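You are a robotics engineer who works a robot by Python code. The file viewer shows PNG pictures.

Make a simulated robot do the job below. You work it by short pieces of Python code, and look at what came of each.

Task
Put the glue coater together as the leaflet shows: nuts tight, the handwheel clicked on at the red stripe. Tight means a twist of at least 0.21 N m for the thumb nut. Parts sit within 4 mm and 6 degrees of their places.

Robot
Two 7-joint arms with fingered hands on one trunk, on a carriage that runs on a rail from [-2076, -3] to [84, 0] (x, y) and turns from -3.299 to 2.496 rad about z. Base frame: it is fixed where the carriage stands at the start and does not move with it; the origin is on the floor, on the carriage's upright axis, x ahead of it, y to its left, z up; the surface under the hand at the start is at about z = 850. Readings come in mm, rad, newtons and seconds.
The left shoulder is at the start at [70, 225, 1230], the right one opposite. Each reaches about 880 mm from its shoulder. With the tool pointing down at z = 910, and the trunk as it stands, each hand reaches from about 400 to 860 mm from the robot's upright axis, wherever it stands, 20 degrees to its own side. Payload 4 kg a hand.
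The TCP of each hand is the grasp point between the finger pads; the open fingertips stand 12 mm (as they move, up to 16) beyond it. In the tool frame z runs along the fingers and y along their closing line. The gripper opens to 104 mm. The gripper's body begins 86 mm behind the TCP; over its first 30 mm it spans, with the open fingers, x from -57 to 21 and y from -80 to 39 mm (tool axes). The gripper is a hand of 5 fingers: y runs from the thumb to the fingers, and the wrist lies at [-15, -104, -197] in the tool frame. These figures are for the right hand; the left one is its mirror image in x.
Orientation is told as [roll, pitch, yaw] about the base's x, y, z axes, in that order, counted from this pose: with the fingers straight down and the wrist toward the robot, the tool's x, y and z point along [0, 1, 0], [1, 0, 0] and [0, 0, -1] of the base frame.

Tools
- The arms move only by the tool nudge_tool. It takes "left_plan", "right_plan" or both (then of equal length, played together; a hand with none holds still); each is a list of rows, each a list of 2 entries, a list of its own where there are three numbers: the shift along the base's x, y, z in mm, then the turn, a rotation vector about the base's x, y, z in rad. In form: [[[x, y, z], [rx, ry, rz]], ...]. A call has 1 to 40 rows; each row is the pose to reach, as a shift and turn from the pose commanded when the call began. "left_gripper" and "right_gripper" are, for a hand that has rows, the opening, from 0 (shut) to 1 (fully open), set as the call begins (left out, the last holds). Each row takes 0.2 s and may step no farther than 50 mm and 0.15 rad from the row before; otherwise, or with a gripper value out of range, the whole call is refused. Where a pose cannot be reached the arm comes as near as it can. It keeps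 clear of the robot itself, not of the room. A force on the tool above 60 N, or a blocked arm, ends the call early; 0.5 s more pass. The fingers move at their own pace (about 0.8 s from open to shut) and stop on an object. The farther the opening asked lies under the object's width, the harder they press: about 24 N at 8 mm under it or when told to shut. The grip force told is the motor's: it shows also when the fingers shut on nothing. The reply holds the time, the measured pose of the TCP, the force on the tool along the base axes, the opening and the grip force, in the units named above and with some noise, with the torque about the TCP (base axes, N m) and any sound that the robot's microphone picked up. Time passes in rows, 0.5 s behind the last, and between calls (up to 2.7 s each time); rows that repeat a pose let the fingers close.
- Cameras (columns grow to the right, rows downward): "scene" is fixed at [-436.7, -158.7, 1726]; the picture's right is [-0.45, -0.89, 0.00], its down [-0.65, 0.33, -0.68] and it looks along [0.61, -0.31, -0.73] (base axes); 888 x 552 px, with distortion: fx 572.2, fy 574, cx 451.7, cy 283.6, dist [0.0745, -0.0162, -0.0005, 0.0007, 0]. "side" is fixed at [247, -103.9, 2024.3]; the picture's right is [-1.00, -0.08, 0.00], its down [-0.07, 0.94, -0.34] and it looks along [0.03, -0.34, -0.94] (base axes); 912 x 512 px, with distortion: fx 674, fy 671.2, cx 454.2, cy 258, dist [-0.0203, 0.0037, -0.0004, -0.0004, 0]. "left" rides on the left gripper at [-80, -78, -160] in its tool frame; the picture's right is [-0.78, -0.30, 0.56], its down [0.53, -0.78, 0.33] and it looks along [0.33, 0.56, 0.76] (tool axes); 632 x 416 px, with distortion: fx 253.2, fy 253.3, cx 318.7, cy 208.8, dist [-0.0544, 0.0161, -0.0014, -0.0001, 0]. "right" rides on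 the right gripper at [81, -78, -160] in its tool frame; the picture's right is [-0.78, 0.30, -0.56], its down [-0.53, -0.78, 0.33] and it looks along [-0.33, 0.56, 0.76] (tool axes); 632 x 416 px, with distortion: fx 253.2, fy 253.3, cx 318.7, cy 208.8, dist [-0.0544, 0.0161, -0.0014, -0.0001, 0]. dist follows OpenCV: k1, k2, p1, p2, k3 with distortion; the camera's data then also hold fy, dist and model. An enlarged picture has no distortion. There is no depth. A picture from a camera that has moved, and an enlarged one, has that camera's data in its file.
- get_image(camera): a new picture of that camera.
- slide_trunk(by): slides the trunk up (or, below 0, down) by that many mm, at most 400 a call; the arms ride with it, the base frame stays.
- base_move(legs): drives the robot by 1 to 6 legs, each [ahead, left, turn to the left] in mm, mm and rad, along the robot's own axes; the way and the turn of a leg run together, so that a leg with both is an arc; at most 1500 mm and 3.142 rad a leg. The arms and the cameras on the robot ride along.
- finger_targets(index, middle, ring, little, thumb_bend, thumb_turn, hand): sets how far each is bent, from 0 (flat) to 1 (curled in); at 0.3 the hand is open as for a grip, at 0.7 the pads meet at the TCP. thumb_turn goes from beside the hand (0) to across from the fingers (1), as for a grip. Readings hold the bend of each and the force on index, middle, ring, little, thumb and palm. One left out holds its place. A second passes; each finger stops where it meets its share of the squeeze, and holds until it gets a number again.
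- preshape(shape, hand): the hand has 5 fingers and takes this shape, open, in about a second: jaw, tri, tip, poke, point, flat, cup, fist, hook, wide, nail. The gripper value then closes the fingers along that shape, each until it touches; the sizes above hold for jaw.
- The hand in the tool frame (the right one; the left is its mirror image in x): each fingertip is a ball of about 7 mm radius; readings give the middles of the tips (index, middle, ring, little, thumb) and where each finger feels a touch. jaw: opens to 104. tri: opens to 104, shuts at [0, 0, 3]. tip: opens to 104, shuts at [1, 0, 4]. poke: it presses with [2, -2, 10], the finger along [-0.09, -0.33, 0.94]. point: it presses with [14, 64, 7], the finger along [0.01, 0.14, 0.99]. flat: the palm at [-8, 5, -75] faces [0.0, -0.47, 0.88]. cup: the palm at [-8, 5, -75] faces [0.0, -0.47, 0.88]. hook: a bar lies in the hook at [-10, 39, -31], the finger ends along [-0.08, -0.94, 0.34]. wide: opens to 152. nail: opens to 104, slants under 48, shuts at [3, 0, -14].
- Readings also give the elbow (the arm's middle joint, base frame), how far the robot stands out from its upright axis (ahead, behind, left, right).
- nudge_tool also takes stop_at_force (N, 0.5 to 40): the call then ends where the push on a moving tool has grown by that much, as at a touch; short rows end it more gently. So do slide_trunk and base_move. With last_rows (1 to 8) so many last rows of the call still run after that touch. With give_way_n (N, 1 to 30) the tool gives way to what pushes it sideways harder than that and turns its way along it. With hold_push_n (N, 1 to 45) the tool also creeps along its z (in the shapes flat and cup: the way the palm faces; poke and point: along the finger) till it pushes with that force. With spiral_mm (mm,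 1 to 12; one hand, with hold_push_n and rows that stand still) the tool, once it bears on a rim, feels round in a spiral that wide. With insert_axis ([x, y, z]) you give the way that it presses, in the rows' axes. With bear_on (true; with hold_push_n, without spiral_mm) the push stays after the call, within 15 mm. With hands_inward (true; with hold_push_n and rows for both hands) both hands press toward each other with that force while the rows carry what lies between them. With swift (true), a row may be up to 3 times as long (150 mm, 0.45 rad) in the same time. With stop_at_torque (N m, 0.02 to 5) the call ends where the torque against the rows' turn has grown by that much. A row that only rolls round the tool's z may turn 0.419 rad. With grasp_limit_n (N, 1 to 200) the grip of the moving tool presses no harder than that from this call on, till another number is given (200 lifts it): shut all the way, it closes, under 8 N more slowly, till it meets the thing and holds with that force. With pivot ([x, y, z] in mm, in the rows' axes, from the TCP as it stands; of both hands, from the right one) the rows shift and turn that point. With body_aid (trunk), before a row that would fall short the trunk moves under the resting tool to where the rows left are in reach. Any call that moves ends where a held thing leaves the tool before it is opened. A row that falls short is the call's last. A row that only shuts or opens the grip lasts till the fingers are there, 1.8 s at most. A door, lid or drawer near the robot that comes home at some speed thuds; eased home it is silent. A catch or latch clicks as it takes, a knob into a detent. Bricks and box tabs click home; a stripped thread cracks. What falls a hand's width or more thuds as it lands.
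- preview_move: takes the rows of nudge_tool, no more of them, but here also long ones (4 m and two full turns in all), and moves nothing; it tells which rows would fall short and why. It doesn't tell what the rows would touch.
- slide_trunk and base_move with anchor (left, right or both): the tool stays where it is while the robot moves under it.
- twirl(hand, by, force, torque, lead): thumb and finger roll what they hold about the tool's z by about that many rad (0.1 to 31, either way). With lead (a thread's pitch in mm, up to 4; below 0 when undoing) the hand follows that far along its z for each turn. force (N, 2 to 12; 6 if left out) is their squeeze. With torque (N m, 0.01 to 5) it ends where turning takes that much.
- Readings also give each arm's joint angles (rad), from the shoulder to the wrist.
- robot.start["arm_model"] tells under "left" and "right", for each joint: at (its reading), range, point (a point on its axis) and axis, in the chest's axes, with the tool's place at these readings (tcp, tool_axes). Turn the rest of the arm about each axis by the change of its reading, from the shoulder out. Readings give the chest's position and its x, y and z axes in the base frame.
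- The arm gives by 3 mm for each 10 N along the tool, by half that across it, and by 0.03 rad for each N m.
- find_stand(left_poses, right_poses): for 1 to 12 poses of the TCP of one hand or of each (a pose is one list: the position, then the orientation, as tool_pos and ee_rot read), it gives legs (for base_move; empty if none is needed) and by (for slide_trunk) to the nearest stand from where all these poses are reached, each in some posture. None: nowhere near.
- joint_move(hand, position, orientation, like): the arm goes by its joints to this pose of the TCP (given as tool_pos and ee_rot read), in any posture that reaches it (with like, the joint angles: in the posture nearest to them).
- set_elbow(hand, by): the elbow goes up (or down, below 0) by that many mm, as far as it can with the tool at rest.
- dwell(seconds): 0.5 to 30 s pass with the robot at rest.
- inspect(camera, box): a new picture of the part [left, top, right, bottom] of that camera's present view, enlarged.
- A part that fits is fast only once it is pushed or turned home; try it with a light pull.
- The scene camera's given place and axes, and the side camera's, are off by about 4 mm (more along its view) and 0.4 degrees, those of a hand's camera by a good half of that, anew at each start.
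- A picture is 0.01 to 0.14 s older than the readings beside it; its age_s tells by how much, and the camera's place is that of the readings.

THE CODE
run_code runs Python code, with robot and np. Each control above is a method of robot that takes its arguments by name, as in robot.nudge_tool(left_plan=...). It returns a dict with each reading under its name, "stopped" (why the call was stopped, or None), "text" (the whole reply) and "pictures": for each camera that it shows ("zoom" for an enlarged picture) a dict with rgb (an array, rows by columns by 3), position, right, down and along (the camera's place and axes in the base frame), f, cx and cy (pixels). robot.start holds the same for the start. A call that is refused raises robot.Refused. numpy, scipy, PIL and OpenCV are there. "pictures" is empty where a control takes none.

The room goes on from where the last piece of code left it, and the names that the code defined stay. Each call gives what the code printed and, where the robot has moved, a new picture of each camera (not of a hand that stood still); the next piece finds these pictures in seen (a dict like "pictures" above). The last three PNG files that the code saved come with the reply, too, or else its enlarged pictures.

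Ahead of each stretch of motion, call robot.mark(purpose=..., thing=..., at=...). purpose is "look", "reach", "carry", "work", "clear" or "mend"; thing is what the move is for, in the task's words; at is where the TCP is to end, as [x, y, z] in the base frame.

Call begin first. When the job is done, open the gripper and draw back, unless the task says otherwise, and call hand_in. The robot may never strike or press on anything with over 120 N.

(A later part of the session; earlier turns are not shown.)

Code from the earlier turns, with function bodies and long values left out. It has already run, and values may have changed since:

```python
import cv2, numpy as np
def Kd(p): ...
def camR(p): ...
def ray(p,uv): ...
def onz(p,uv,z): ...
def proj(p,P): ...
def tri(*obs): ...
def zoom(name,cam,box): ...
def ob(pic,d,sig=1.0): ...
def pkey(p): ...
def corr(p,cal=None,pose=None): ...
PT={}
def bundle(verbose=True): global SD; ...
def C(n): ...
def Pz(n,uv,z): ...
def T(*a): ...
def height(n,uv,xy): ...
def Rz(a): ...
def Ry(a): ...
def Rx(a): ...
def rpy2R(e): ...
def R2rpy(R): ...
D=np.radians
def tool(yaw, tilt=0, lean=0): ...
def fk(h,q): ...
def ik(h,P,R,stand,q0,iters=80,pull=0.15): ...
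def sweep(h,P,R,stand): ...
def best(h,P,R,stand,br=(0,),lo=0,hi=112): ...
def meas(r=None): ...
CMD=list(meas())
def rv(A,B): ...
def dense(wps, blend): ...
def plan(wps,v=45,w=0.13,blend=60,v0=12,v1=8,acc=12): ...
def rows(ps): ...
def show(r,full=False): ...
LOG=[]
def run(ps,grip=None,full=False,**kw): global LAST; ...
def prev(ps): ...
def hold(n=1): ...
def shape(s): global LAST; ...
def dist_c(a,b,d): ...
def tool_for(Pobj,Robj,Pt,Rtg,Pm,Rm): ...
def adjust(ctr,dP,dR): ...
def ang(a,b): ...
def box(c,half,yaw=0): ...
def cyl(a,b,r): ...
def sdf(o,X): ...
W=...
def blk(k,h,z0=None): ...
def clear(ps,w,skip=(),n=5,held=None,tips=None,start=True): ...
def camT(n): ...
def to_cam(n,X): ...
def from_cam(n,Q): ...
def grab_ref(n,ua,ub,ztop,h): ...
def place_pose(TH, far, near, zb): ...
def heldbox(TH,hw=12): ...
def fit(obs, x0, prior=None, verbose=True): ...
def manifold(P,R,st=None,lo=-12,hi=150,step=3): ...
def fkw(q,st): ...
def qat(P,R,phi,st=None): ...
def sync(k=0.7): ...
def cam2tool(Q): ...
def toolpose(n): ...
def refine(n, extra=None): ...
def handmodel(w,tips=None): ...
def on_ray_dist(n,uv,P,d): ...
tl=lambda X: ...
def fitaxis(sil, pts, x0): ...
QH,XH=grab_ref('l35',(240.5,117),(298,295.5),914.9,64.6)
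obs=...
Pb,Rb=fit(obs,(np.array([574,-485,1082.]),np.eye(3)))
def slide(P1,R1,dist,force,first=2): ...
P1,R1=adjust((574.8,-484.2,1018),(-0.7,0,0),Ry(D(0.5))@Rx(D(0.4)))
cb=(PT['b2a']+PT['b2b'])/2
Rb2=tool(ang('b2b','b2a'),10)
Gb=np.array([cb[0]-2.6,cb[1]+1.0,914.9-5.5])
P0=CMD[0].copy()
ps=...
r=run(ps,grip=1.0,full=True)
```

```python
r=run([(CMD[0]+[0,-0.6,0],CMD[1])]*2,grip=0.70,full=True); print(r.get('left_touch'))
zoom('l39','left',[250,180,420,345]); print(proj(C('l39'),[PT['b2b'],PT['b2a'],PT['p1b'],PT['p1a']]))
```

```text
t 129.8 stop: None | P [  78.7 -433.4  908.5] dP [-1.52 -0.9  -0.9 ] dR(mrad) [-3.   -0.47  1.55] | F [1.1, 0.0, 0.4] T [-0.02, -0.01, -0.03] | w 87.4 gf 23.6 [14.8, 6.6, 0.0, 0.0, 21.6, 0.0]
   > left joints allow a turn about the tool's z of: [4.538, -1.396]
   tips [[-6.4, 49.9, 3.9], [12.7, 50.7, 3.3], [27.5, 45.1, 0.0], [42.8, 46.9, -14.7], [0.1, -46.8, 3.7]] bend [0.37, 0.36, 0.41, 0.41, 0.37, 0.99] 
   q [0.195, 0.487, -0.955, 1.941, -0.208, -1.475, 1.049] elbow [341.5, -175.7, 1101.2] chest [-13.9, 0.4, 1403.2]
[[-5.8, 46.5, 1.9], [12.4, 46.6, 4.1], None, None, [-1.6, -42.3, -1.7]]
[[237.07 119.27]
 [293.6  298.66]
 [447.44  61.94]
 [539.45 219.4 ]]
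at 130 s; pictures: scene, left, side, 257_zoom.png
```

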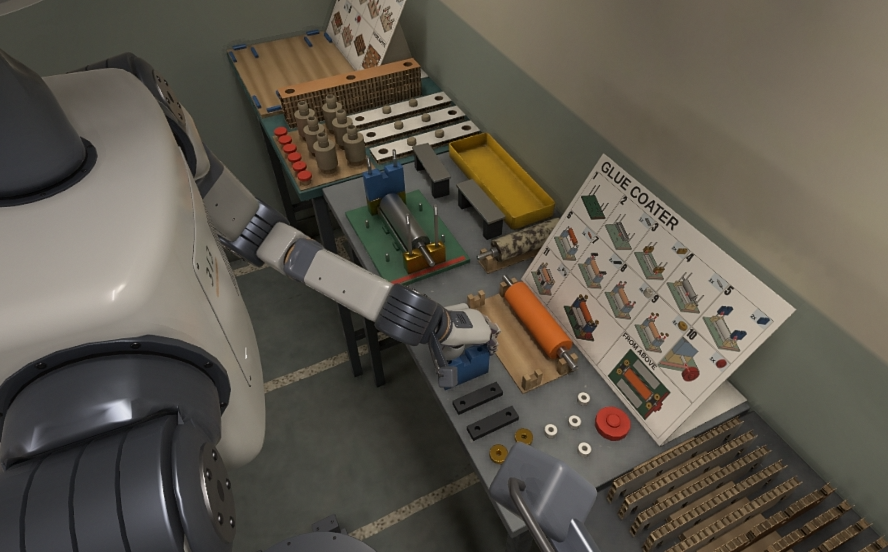

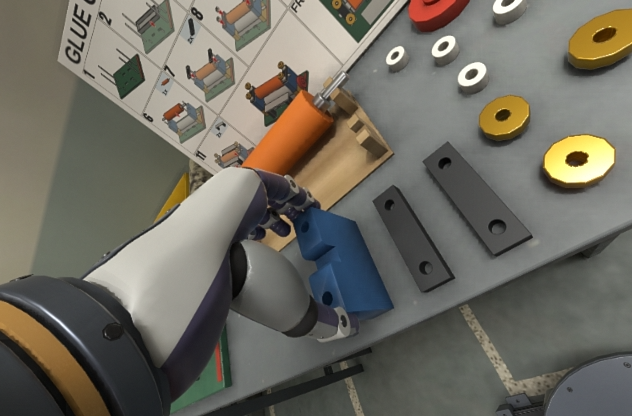

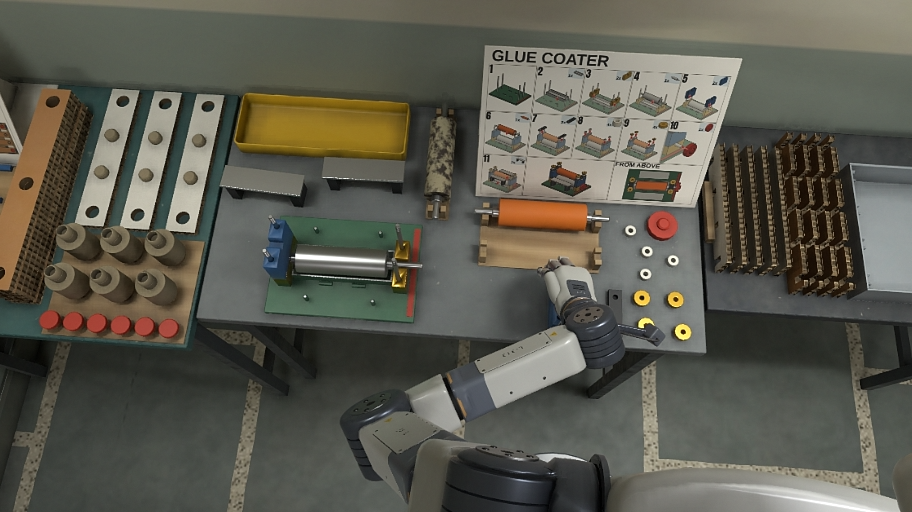

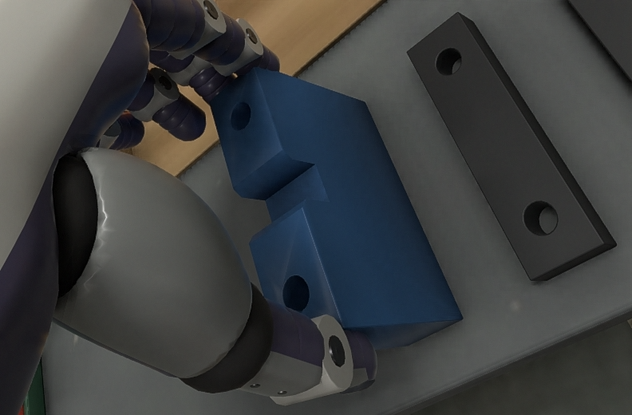

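```python
ob('l39',{'p1b':(449,61.5),'p1a':(540.5,217.5)},1.0); refine('l39')
QH,XH=grab_ref('l39',(240.5,115.5),(296,293.5),914.9,64.6); TH=cam2tool(QH); print(TH)
CMD[0],CMD[1]=toolpose('l39'); print(CMD[0])
Pq,Rq=place_pose(TH,PT['Dt'],PT['Ct'],1010.2+8); print(Pq,np.degrees(R2rpy(Rq)))
W.pop('b2',None); P0=CMD[0].copy()
ps=plan([(P0+[0,0,50],CMD[1],35),((240,-480,1098),None,70),((Pq[0],Pq[1],1100),Rq,20),(Pq,Rq)],v0=7,v1=4,acc=9)
clear(ps,86,held=heldbox(TH),skip=('bench',)); prev(ps+[(Pq-[0,0,d],Rq) for d in range(5,121,5)])
robot.mark(purpose='carry',thing='blue block',at=[362,-484,964])
r=run(ps,full=True)
zoom('l40','left',[250,180,420,345]); zoom('c40','scene',[360,130,480,240]); zoom('s40','side',[330,185,440,295])
print(proj(C('l40'),from_cam('l40',QH)),proj(C('l40'),[PT['Dt']-[0,0,20],PT['Ct']-[0,0,20],PT['cD']]))
```

```text
pose corr [-0.33  0.29 -0.1  -0.17 -0.23  0.08] res [0.6 0.6]
holes [  81.56 -463.18  914.9 ] [  82.08 -403.67  914.9 ] spacing 59.504458560329354
[[  2.44  30.39  -5.48]
 [  3.05 -29.11  -5.48]
 [ -8.85  30.28  58.12]
 [ -8.24 -29.23  58.13]]
[  80.07 -432.8   909.02]
[ 362.57 -484.01 1076.92] [ 10.07  -0.1  -89.25]
clearance: studC 7.8 HELD r13 | studD 7.9 HELD r13 | board 26.5 HELD r1 | p1 28.6 HELD r2 | post12-531 58.0 index2 r1
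37 rows: every row is in reach
t 132.8 stop: None | P [ 363.9 -481.  1075.3] dP [ 1.33  3.01 -1.62] dR(mrad) [ 0.7   2.78 -4.28] | F [0.3, 0.2, -1.6] T [-0.01, -0.01, 0.0] | w 87.3 gf 24.3 [14.4, 7.1, 0.0, 0.0, 21.4, 0.0]
   > left joints allow a turn about the tool's z of: [0.698, -1.047]
   tips [[-6.4, 49.9, 3.9], [11.0, 51.2, 4.3], [27.5, 45.1, 0.0], [42.7, 45.9, -14.3], [0.1, -46.8, 3.7]] bend [0.37, 0.37, 0.41, 0.41, 0.37, 0.99] 
   q [-0.188, 1.401, -0.161, 2.171, 0.609, -1.052, 0.899] elbow [535.3, -131.7, 1338.9] chest [-13.7, 0.4, 1403.3]
[[240.5  115.5 ]
 [296.   293.5 ]
 [357.63 146.02]
 [419.61 291.95]] [[394.63 149.51]
 [457.46 283.91]
 [505.78  68.63]]
at 133 s; pictures: scene, left, side, 261_zoom.png, 262_zoom.png, 263_zoom.png
```

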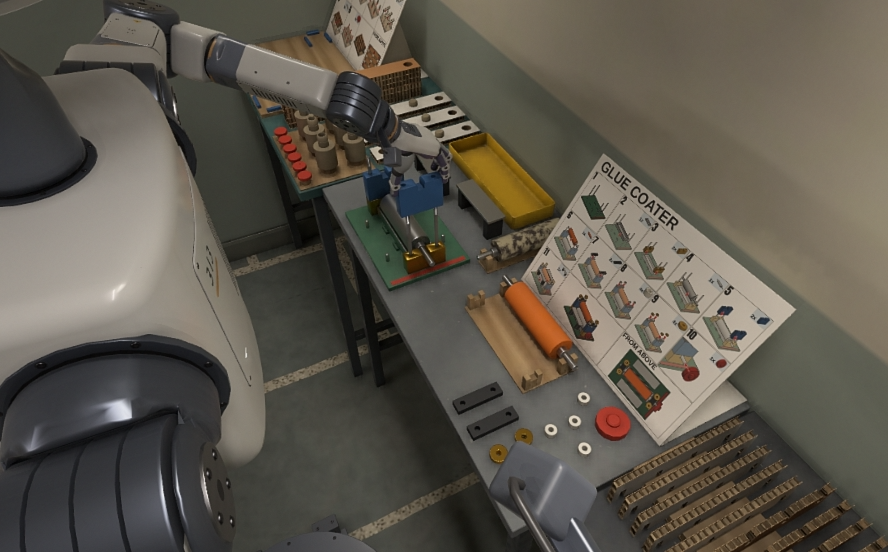

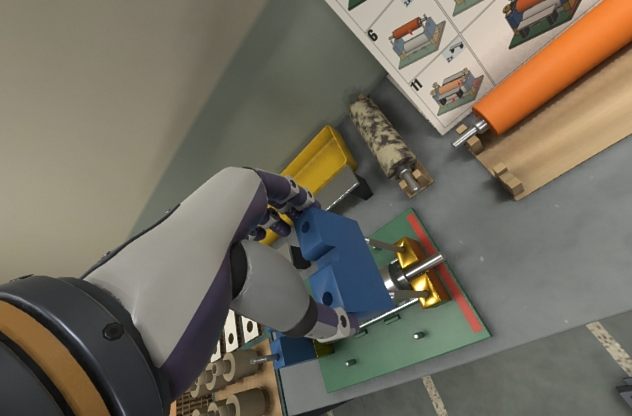

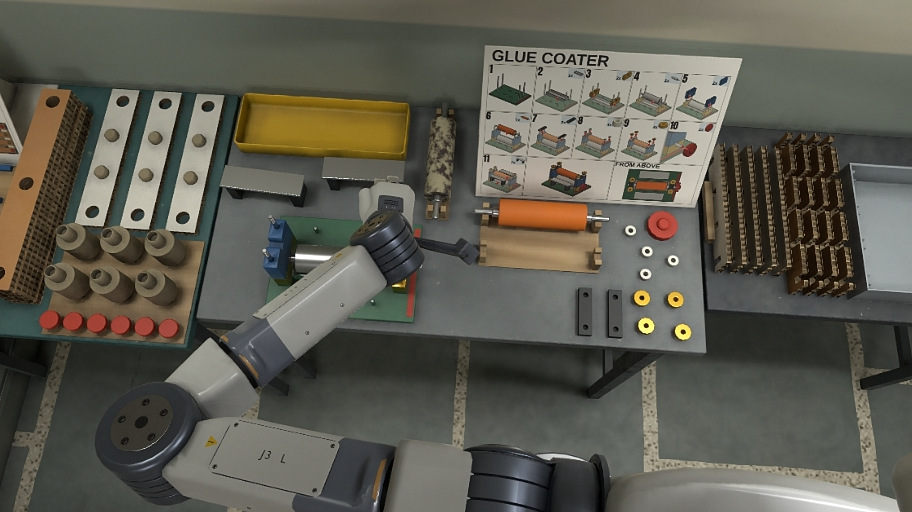

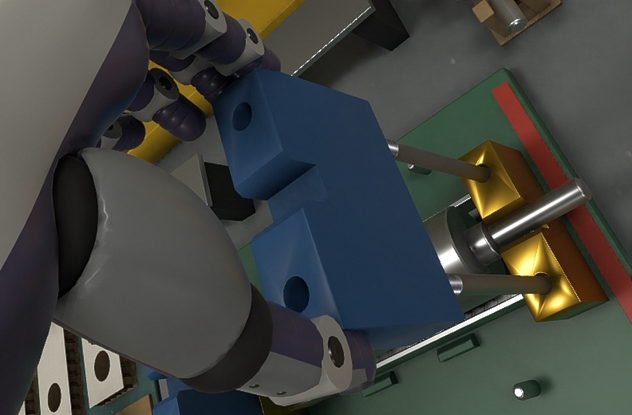

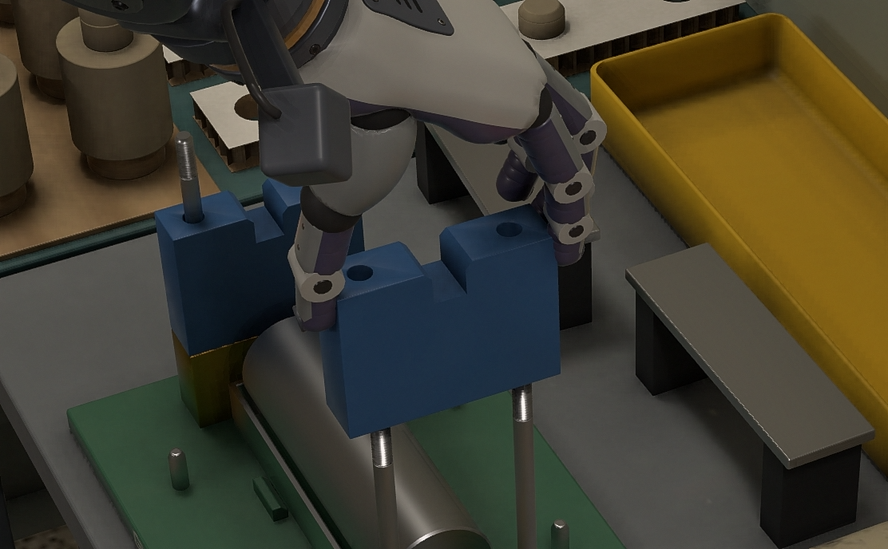

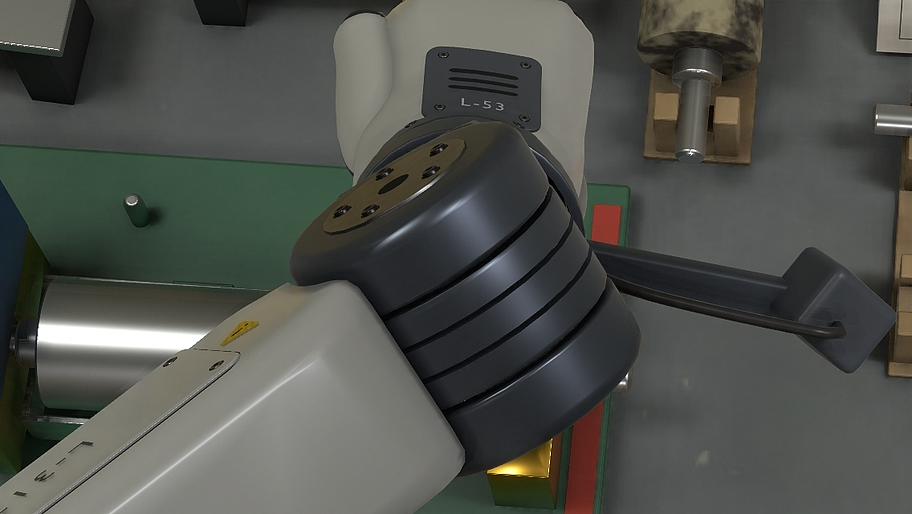

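```python
ob('l40',{'cD':(505,67),'pinC':(519,391)},1.0); refine('l40')
obs=[('l40',(0,-30,0),(241.5,116)),('l40',(0,30,0),(296,293.5)),('l40',(-12,-44,-64.6),(368,102)),('l40',(-12,44,-64.6),(464,319)),
('c40',(0,30,0),(359,273)),('c40',(0,-30,0),(509,230)),('c40',(-12,44,-64.6),(350,438)),('c40',(-12,-44,-64.6),(560,373))]
Pb,Rb=fit(obs,(np.array([364,-482,1082.]),np.eye(3)))
print([Pb+Rb@np.array([0,s,-64.6]) for s in(30,-30)],PT['Ct'],PT['Dt']); print(from_cam('l40',QH))
print(proj(C('l40'),[PT['Ct']-[0,0,23],PT['Dt']-[0,0,23]]),toolpose('l40')[0])
```

```text
pose corr [ 0.42  0.33 -0.14 -0.55  0.47 -0.16] res [0.7 0.8]
fit [ 367.23 -482.54 1079.36] rpy [ 0.11  0.45 -0.68] res [1.1 0.2 0.5 0.2 0.7 1.1 1.  0.3]
[array([ 367.08, -452.41, 1014.82]), array([ 366.36, -512.41, 1014.71])] [ 364.23 -454.64 1010.22] [ 364.41 -514.59 1010.14]
[[ 365.06 -511.02 1082.43]
 [ 365.19 -451.51 1082.46]
 [ 364.87 -510.98 1017.83]
 [ 365.   -451.48 1017.86]]
[[459.64 282.56]
 [397.06 149.43]] [ 363.35 -480.65 1076.57]
at 133 s; pictures: none, as the robot has not moved
```

```python
P1,R1=adjust((365.4,-481.6,1017),(-1.1,-3.0,0),Rz(D(0.3)))
ps=[(P1,R1)]+slide(P1,R1,112.5,7)
r=run(ps,stop_at_force=7,full=True); print(r.get('left_touch'))
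zoom('c41','scene',[360,170,480,290]); zoom('l41','left',[250,180,420,345])
```

```text
25 rows: every row is in reach
   (resync; short of aim by [   0.18   -0.13 -107.18] )
t 134.3 stop: stopped in row 5 (left hand): the force on the tool changed by as much as was asked; the commanded pose now lies on the row's line, as far along as the tool got | P [ 361.3 -486.9 1069.6] dP [0. 0. 0.] dR(mrad) [ 0.73 -0.22 -0.51] | F [0.3, -1.1, 1.0] T [-0.02, 0.0, -0.02] | w 86.2 gf 24.2 [14.4, 7.1, 0.1, 0.0, 20.6, 0.0]
   > left joints allow a turn about the tool's z of: [3.84, -1.047]
   > stopped in row 5 (left hand): the force on the tool changed by as much as was asked; the commanded pose now lies on the row's line, as far along as the tool got
   tips [[-6.2, 49.0, 3.8], [10.8, 50.0, 3.9], [27.5, 45.1, 0.0], [42.7, 45.9, -14.3], [-1.0, -47.5, 4.0]] bend [0.37, 0.37, 0.41, 0.41, 0.37, 0.98] 
   q [-0.126, 1.34, -0.201, 2.15, 0.59, -1.087, 0.86] elbow [528.9, -132.2, 1323.2] chest [-13.7, 0.6, 1403.2]
[[-5.7, 45.3, 2.5], [11.1, 45.3, 4.0], None, None, [-1.4, -43.3, -0.9]]
at 134 s; pictures: scene, left, side, 267_zoom.png, 268_zoom.png
```

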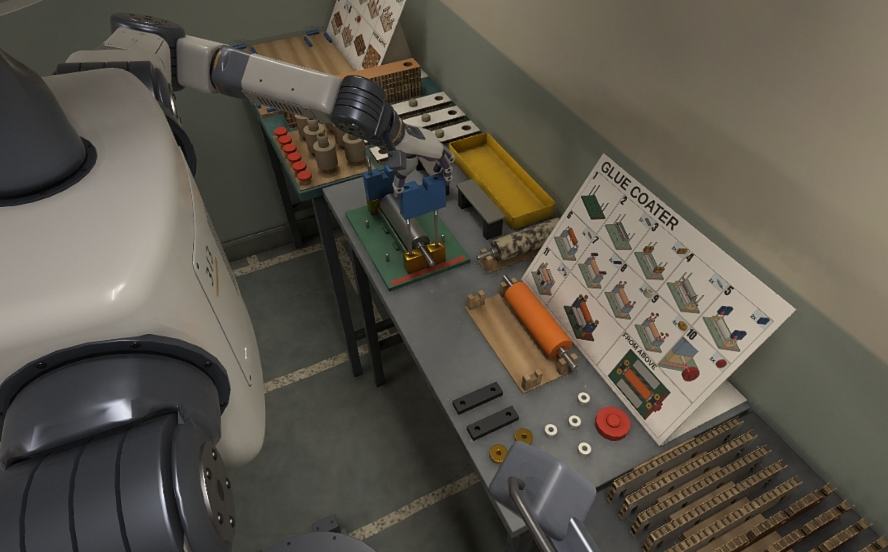

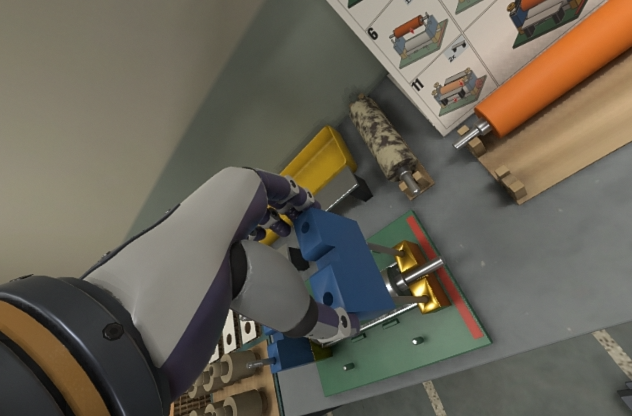

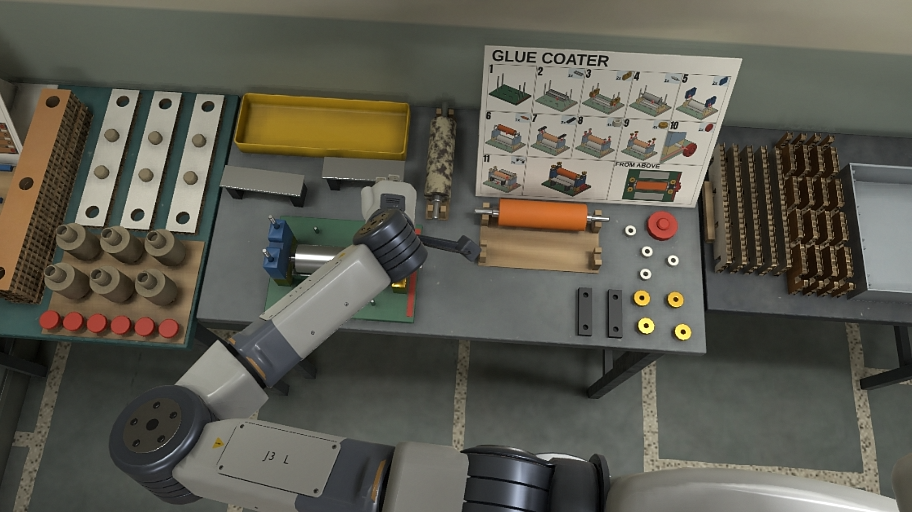

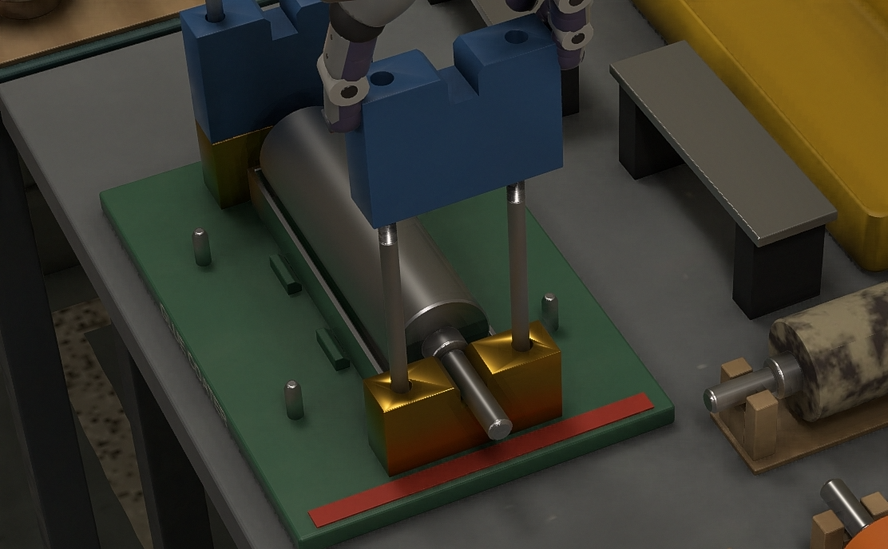

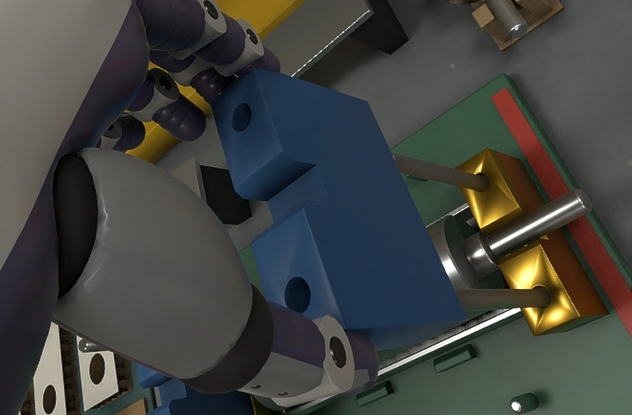

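```python
ob('l41',{'cD':(505,73),'pinC':(516,405)},1.0); refine('l41')
obs=[('l41',(0,-30,0),(241,116.5)),('l41',(0,30,0),(297.5,294)),('l41',(-11.7,-43.7,-64.6),(365,101)),('l41',(-11.7,43.7,-64.6),(467,320)),
('c41',(0,30,0),(382,79)),('c41',(0,-30,0),(516,37)),('c41',(-11.7,43.7,-64.6),(375,227)),('c41',(-11.7,-43.7,-64.6),(563,166))]
Pb,Rb=fit(obs,(np.array([364,-486,1075.]),np.eye(3)))
print([Pb+Rb@np.array([0,s,-64.6]) for s in(30,-30)],PT['Ct'],PT['Dt']); print(from_cam('l41',QH)); print(toolpose('l41')[0])
for l in LOG[-12:]: print(l[2]['time'],meas(l[2])[0]-l[0])
```

```text
pose corr [-0.07  0.72 -0.08 -1.03 -0.17  0.1 ] res [1.2 0.6]
fit [ 363.37 -486.86 1075.8 ] rpy [-0.3   0.02  0.52] res [0.5 1.1 1.7 2.1 1.1 1.6 1.6 0.9]
[array([ 363.07, -457.2 , 1011.04]), array([ 363.62, -517.19, 1011.36])] [ 364.23 -454.64 1010.22] [ 364.41 -514.59 1010.14]
[[ 363.21 -516.63 1076.81]
 [ 362.86 -457.13 1076.83]
 [ 363.12 -516.61 1012.21]
 [ 362.77 -457.1  1012.23]]
[ 361.27 -486.28 1070.94]
99.1 [0.59 1.15 0.51]
101.6 [0. 0. 0.]
102.7 [ 0.9  -1.    1.83]
105.5 [ 0.6  -1.3  -0.67]
110.2 [-0.09 -2.38 -0.4 ]
111.4 [ 0.71 -1.58 -0.8 ]
115.4 [0.04 0.67 0.11]
121.0 [-0.98  0.59  1.39]
125.9 [-0.32  0.2   0.4 ]
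129.8 [-1.52 -0.9  -0.9 ]
132.8 [ 1.33  3.01 -1.62]
134.3 [0. 0. 0.]
at 134 s; pictures: none, as the robot has not moved
```

```python
P1,R1=adjust((363.1,-487,1011),(1.0,1.8,0),Rz(D(-0.3)))
ps=[(CMD[0]+[0.3,0.5,1.5],CMD[1]),(P1+[0,0,1.5],R1)]+slide(P1,R1,107,7,first=1)
r=run(ps,stop_at_force=7,full=True); print(r.get('left_touch'))
zoom('c42','scene',[360,170,480,290]); zoom('l42','left',[250,180,420,345])
```

```text
24 rows: every row is in reach
   (resync; short of aim by [ -0.1    0.31 -87.8 ] )
t 136.8 stop: stopped in row 9 (left hand): the force on the tool changed by as much as was asked; the commanded pose now lies on the row's line, as far along as the tool got | P [ 362.4 -485.4 1048.4] dP [0. 0. 0.] dR(mrad) [-2.26 -1.26 -5.28] | F [-0.1, -0.9, -1.5] T [-0.01, -0.02, -0.01] | w 86.0 gf 24.2 [14.4, 6.3, 0.0, 0.0, 20.8, 0.0]
   > left joints allow a turn about the tool's z of: [3.84, -2.443]
   > stopped in row 9 (left hand): the force on the tool changed by as much as was asked; the commanded pose now lies on the row's line, as far along as the tool got
   tips [[-6.2, 49.0, 3.8], [10.8, 50.0, 3.9], [27.5, 45.1, 0.0], [42.7, 45.9, -14.3], [-0.8, -47.5, 4.1]] bend [0.38, 0.37, 0.41, 0.41, 0.37, 0.98] 
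   q [-0.143, 1.299, -0.227, 2.124, 0.532, -1.058, 0.853] elbow [526.4, -127.6, 1303.0] chest [-12.9, 0.8, 1401.6]
[[-6.1, 45.2, 1.7], [11.5, 44.7, 4.8], None, None, [-0.4, -43.1, -0.8]]
at 137 s; pictures: scene, left, side, 272_zoom.png, 273_zoom.png
```

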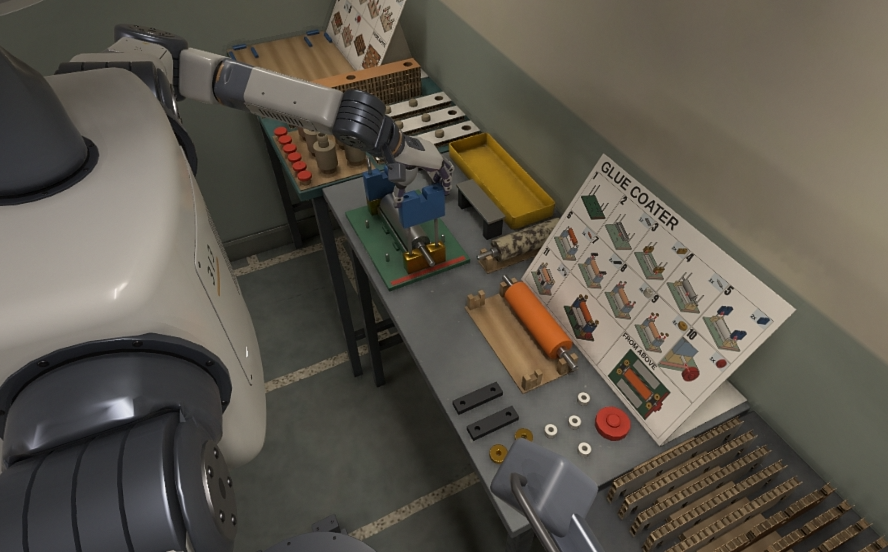

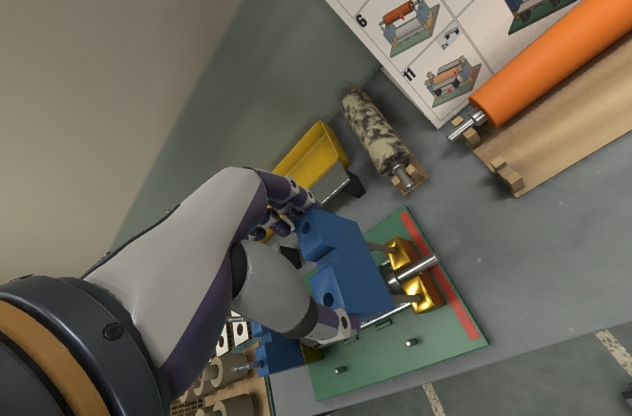

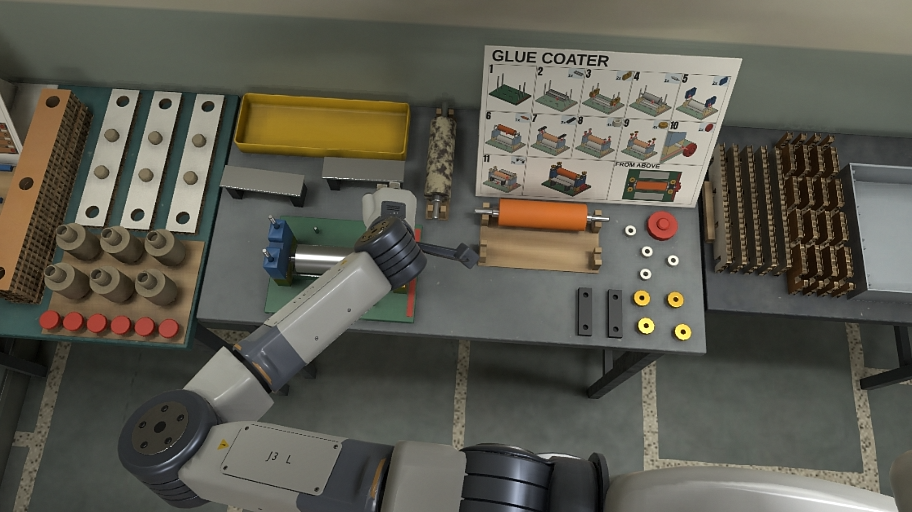

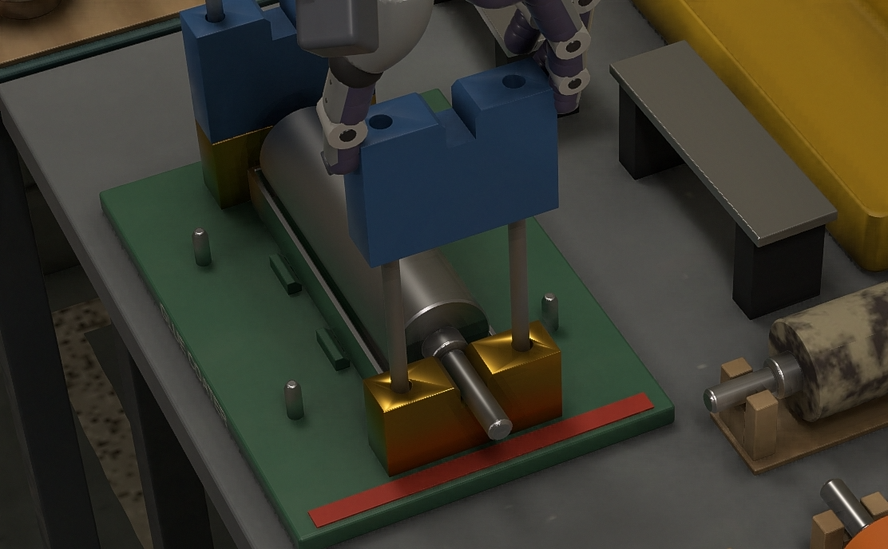

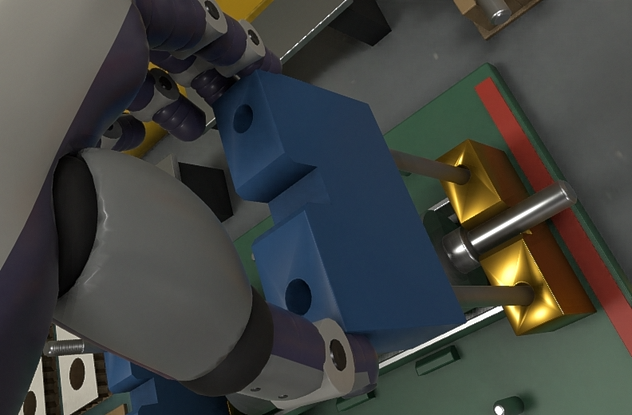

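```python
P1=CMD[0]+[0.3,0.2,0]
ps=slide(P1,CMD[1],1048.4-963.5,7,first=2)
r=run(ps,stop_at_force=11,full=True); print(r.get('left_touch'))
zoom('c43','scene',[360,170,480,290])
```

```text
20 rows: every row is in reach
t 141.1 stop: None | P [ 362.3 -485.6  963.5] dP [-0.4 -0.4  2. ] dR(mrad) [-6.26 -1.3  -3.27] | F [-0.7, 0.6, 1.9] T [-0.05, 0.01, 0.0] | w 86.0 gf 24.0 [14.0, 6.2, 0.1, 0.1, 20.4, 0.0]
   > left joints allow a turn about the tool's z of: [3.665, -3.84]
   tips [[-6.2, 49.0, 3.8], [10.8, 50.0, 3.9], [27.5, 45.1, 0.0], [42.7, 45.9, -14.3], [0.4, -47.5, 3.8]] bend [0.38, 0.37, 0.41, 0.41, 0.37, 0.99] 
   q [-0.138, 1.107, -0.339, 1.957, 0.34, -0.949, 0.812] elbow [506.0, -115.6, 1244.7] chest [-14.5, 1.1, 1402.4]
[[-5.4, 45.0, 2.2], [11.0, 45.0, 4.0], None, None, [-1.1, -43.4, -1.7]]
at 141 s; pictures: scene, left, side, 277_zoom.png
```

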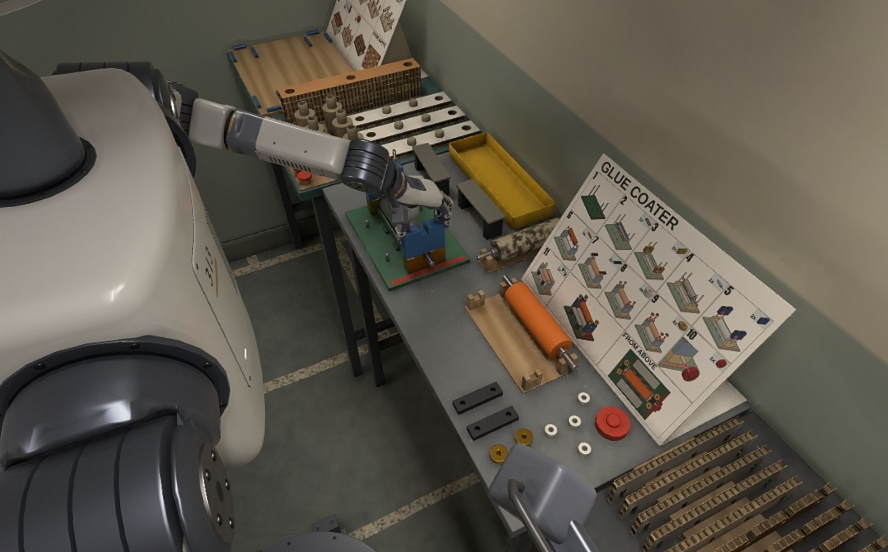

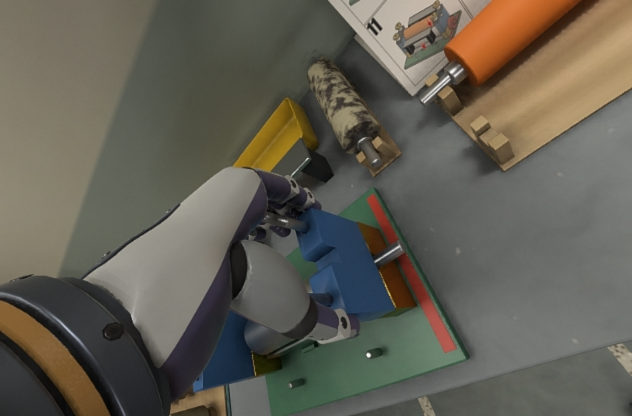

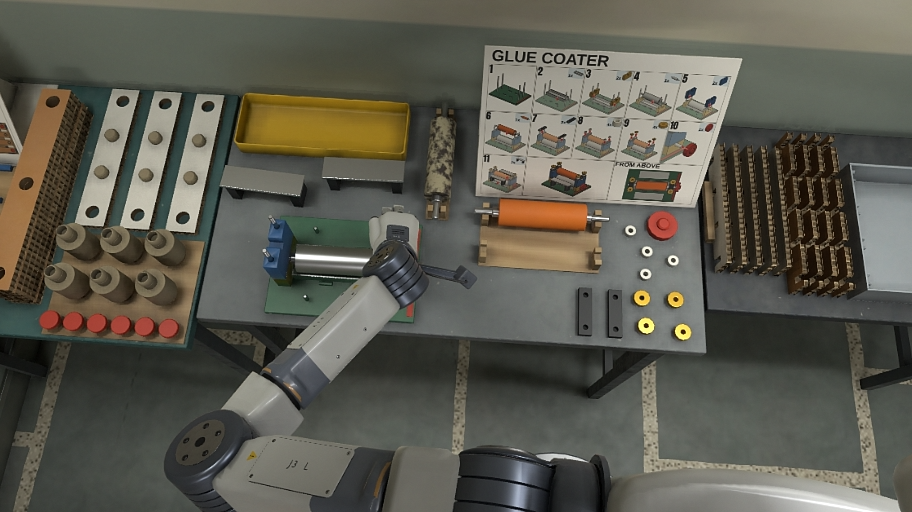

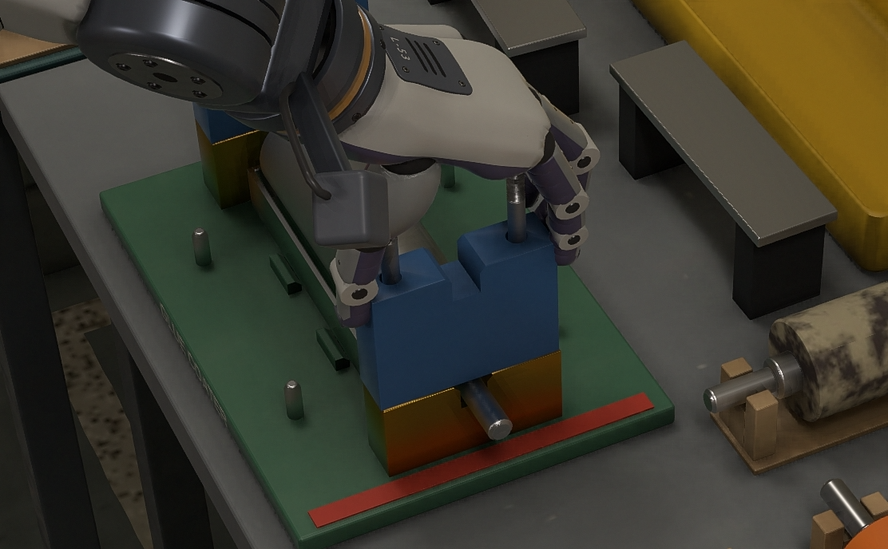

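```python
W['b2']=box((364.3,-484.6,904.5+32.3),(44,12,32.3),90)
Ro=tool(-89.85,0,6); Go=np.array([113.7,-605.2,885.0])-Ro@[0,0,-5.5]
robot.mark(purpose='reach',thing='orange roller',at=[float(a) for a in Go])
P0=CMD[0].copy()
ps=[(P0+[0,0,1.5],CMD[1])]+plan([((P0[0],P0[1],1048),CMD[1],28),((Go[0]+40,Go[1]+30,1040),None,70),(Go-Ro@[0,0,75],Ro,25),(Go,Ro)],v0=8,v1=3,acc=8)
clear(ps,99); prev(ps)
r=run(ps,grip=0.96,full=True); print(r.get('left_touch'))
zoom('l44','left',[330,110,530,290]); print(proj(C('l44'),[PT['orE-']]),toolpose('l44')[0])
```

```text
clearance: b2 1.0 index1 r1 | studC 3.8 thumb1 r1 | leaf 4.4 middle2 r17 | studD 7.4 middle0 r1 | board 9.2 thumb3 r17
17 rows: every row is in reach
t 144.9 stop: None | P [ 113.1 -603.   881.9] dP [-0.6   2.77  2.37] dR(mrad) [-4.27 -2.99  0.5 ] | F [0.6, 2.4, 2.3] T [-0.17, -0.01, 0.07] | w 97.1 gf 0.1 [1.6, 1.2, 0.0, 0.0, 0.0, 0.0]
   > left joints allow a turn about the tool's z of: [0.873, -2.269]
   tips [[-6.0, 56.3, 4.4], [10.5, 57.1, 4.1], [26.9, 56.7, 0.5], [43.5, 56.0, -18.5], [-1.1, -56.7, 2.3]] bend [0.32, 0.32, 0.32, 0.32, 0.33, 0.97] 
   q [0.353, 0.419, -0.717, 1.457, -0.024, -0.937, 0.892] elbow [318.7, -224.2, 1109.9] chest [-14.3, 1.6, 1402.0]
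[[-7.2, 62.5, 7.4], [10.7, 62.2, 8.7], None, None, None]
[[422.92 118.45]] [ 111.72 -605.24  881.37]
at 145 s; pictures: scene, left, side, 281_zoom.png
```

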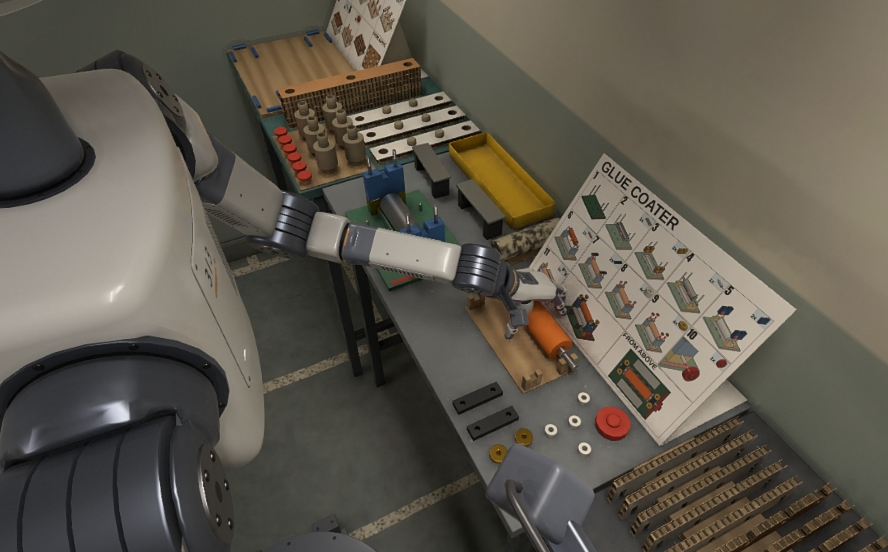

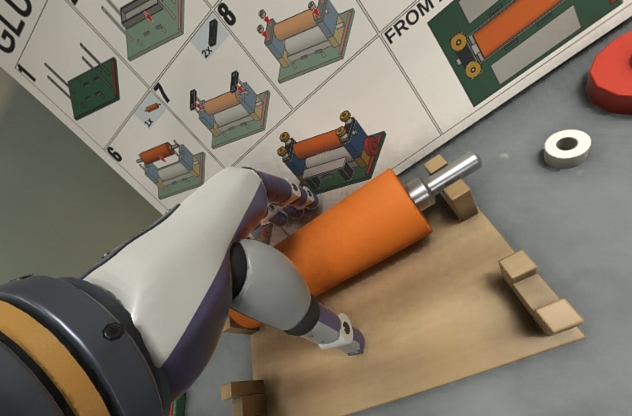

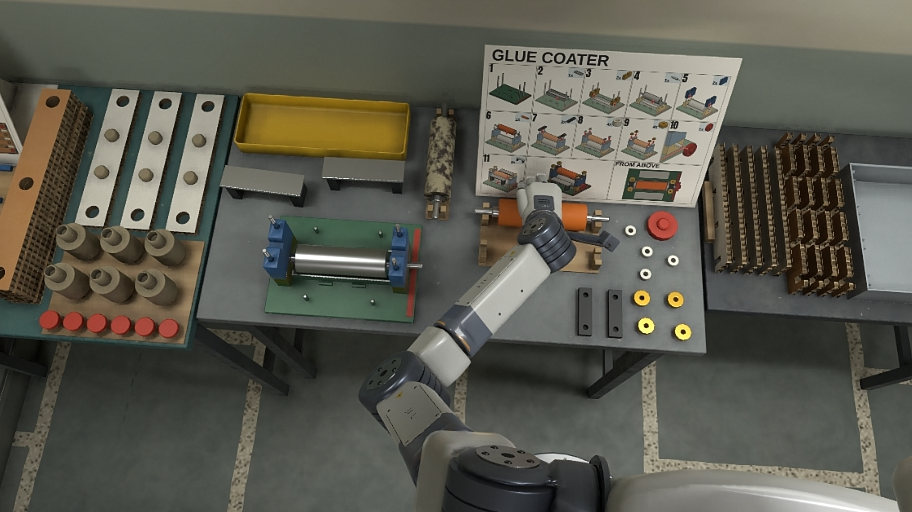

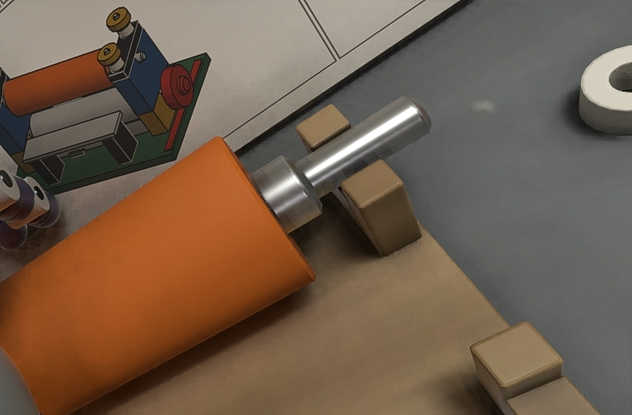

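```python
from PIL import Image
print(W.keys()); print(sorted(PT.keys()))
p=zoom('l200','left',[0,0,632,416])
Image.fromarray(p['rgb']).save('a.png')
p=zoom('c200','scene',[420,100,760,340])
Image.fromarray(p['rgb']).save('b.png')
p=zoom('s200','side',[400,200,740,400])
Image.fromarray(p['rgb']).save('c.png')
```

```text
dict_keys(['bench', 'base', 'tray', 'studA', 'pinA', 'studB', 'pinB', 'studC', 'pinC', 'studD', 'pinD', 'p1', 'p2', 'orange', 'orangeS', 'post12-531', 'post12-605', 'post219-531', 'post219-605', 'board', 'dirty', 'T1', 'T2', 'yellow', 'leaf', 'sp1', 'sp2', 'sp3', 'sp4', 'n1', 'n2', 'n3', 'n4', 'hw', 'y1', 'y2', 'steel', 'steelS', 'b1', 'b2'])
['Ab', 'At', 'Bb', 'Bt', 'Cb', 'Ct', 'Db', 'Dt', 'T1a', 'T1b', 'T1c', 'T1d', 'T2a', 'T2b', 'T2c', 'T2d', 'b1a', 'b1b', 'b2a', 'b2b', 'cA', 'cB', 'cC', 'cD', 'hw', 'n1', 'n2', 'n3', 'n4', 'orE+', 'orE-', 'p1a', 'p1b', 'p2a', 'p2b', 'pinA', 'pinB', 'pinC', 'pinD', 'q2_f-', 'q2_n+', 'q2_n-', 'q_f-', 'q_n+', 'q_n-', 'sp1', 'sp2', 'sp3', 'sp4', 'stE+', 'stE-', 'tr1', 'tr2', 'tr3', 'tr4', 'y1a', 'y1b', 'y2a', 'y2b']
at 145 s; pictures: a.png, b.png, c.png
```

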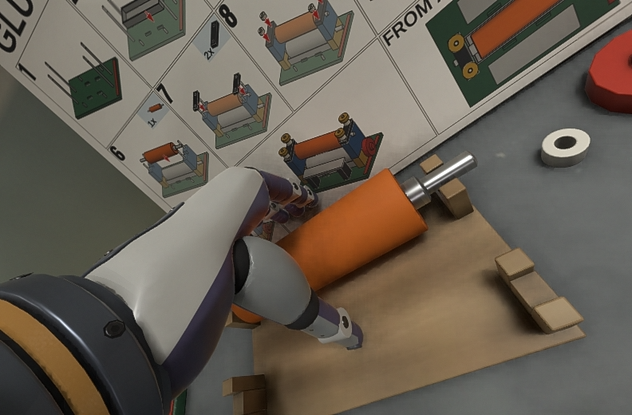

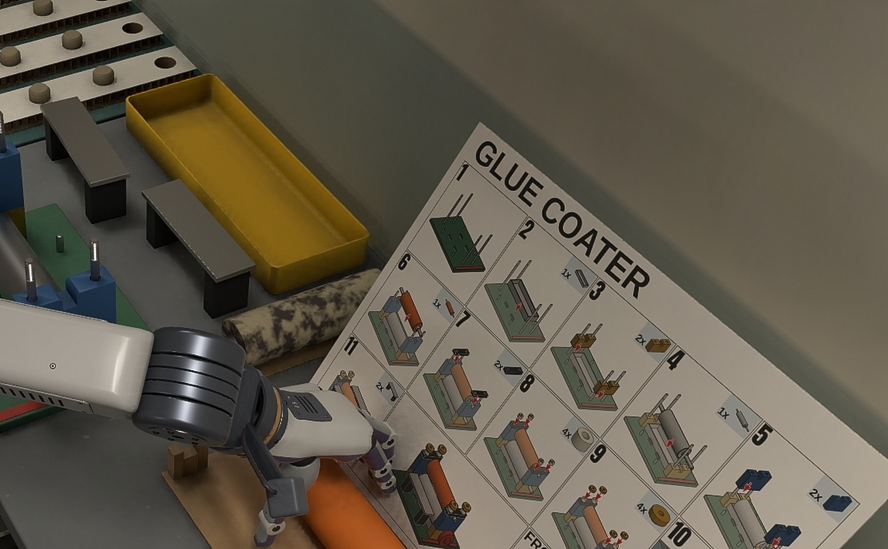

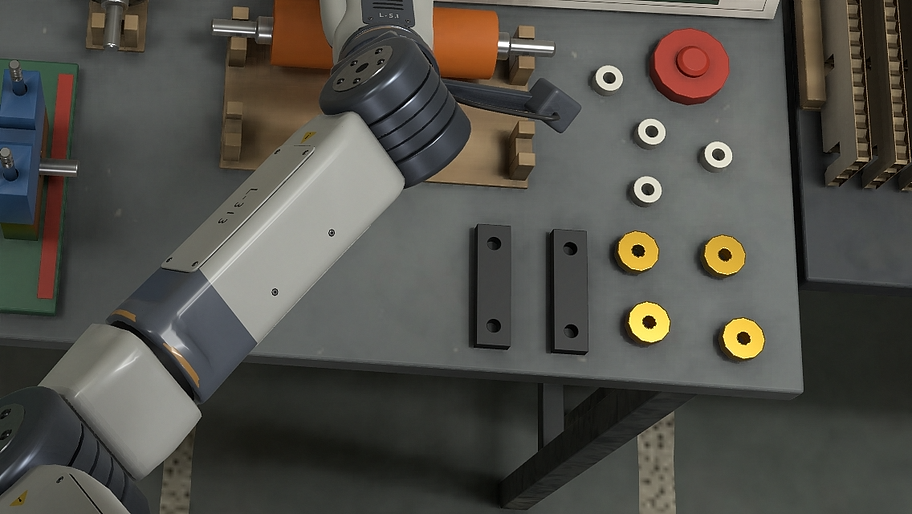

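```python
robot.mark(purpose='reach',thing='orange roller',at=[115,-605.5,879])
P1=CMD[0]+[1.3,0.3,-0.5]
r=run([(P1,CMD[1])]*4,grip=0.25,full=True)
p=zoom('l201','left',[0,0,632,416]); Image.fromarray(p['rgb']).save('a.png')
p=zoom('s201','side',[440,180,640,290]); Image.fromarray(p['rgb']).save('b.png')
```

```text
t 146.2 stop: None | P [ 112.8 -605.1  880.7] dP [-2.2   0.37  1.67] dR(mrad) [-2.26 -5.97  0.81] | F [-0.2, -3.0, 0.0] T [0.03, 0.01, -0.1] | w 43.4 gf 24.4 [2.8, 2.1, 1.7, 0.9, 4.1, 0.1]
   > left_mean force: [0.06, -1.31, 0.3]
   > right_mean force: [-0.33, 0.07, 0.09]
   > left joints allow a turn about the tool's z of: [0.873, -2.269]
   tips [[-6.4, 30.1, 4.0], [11.0, 30.2, 4.2], [27.1, 29.7, -0.2], [41.9, 29.2, -12.3], [0.5, -28.3, 2.5]] bend [0.52, 0.52, 0.52, 0.55, 0.55, 1.0] 
   q [0.356, 0.419, -0.716, 1.45, -0.017, -0.934, 0.887] elbow [318.8, -227.3, 1112.8] chest [-14.1, 0.3, 1401.2]
at 146 s; pictures: scene, left, side, a.png, b.png
```

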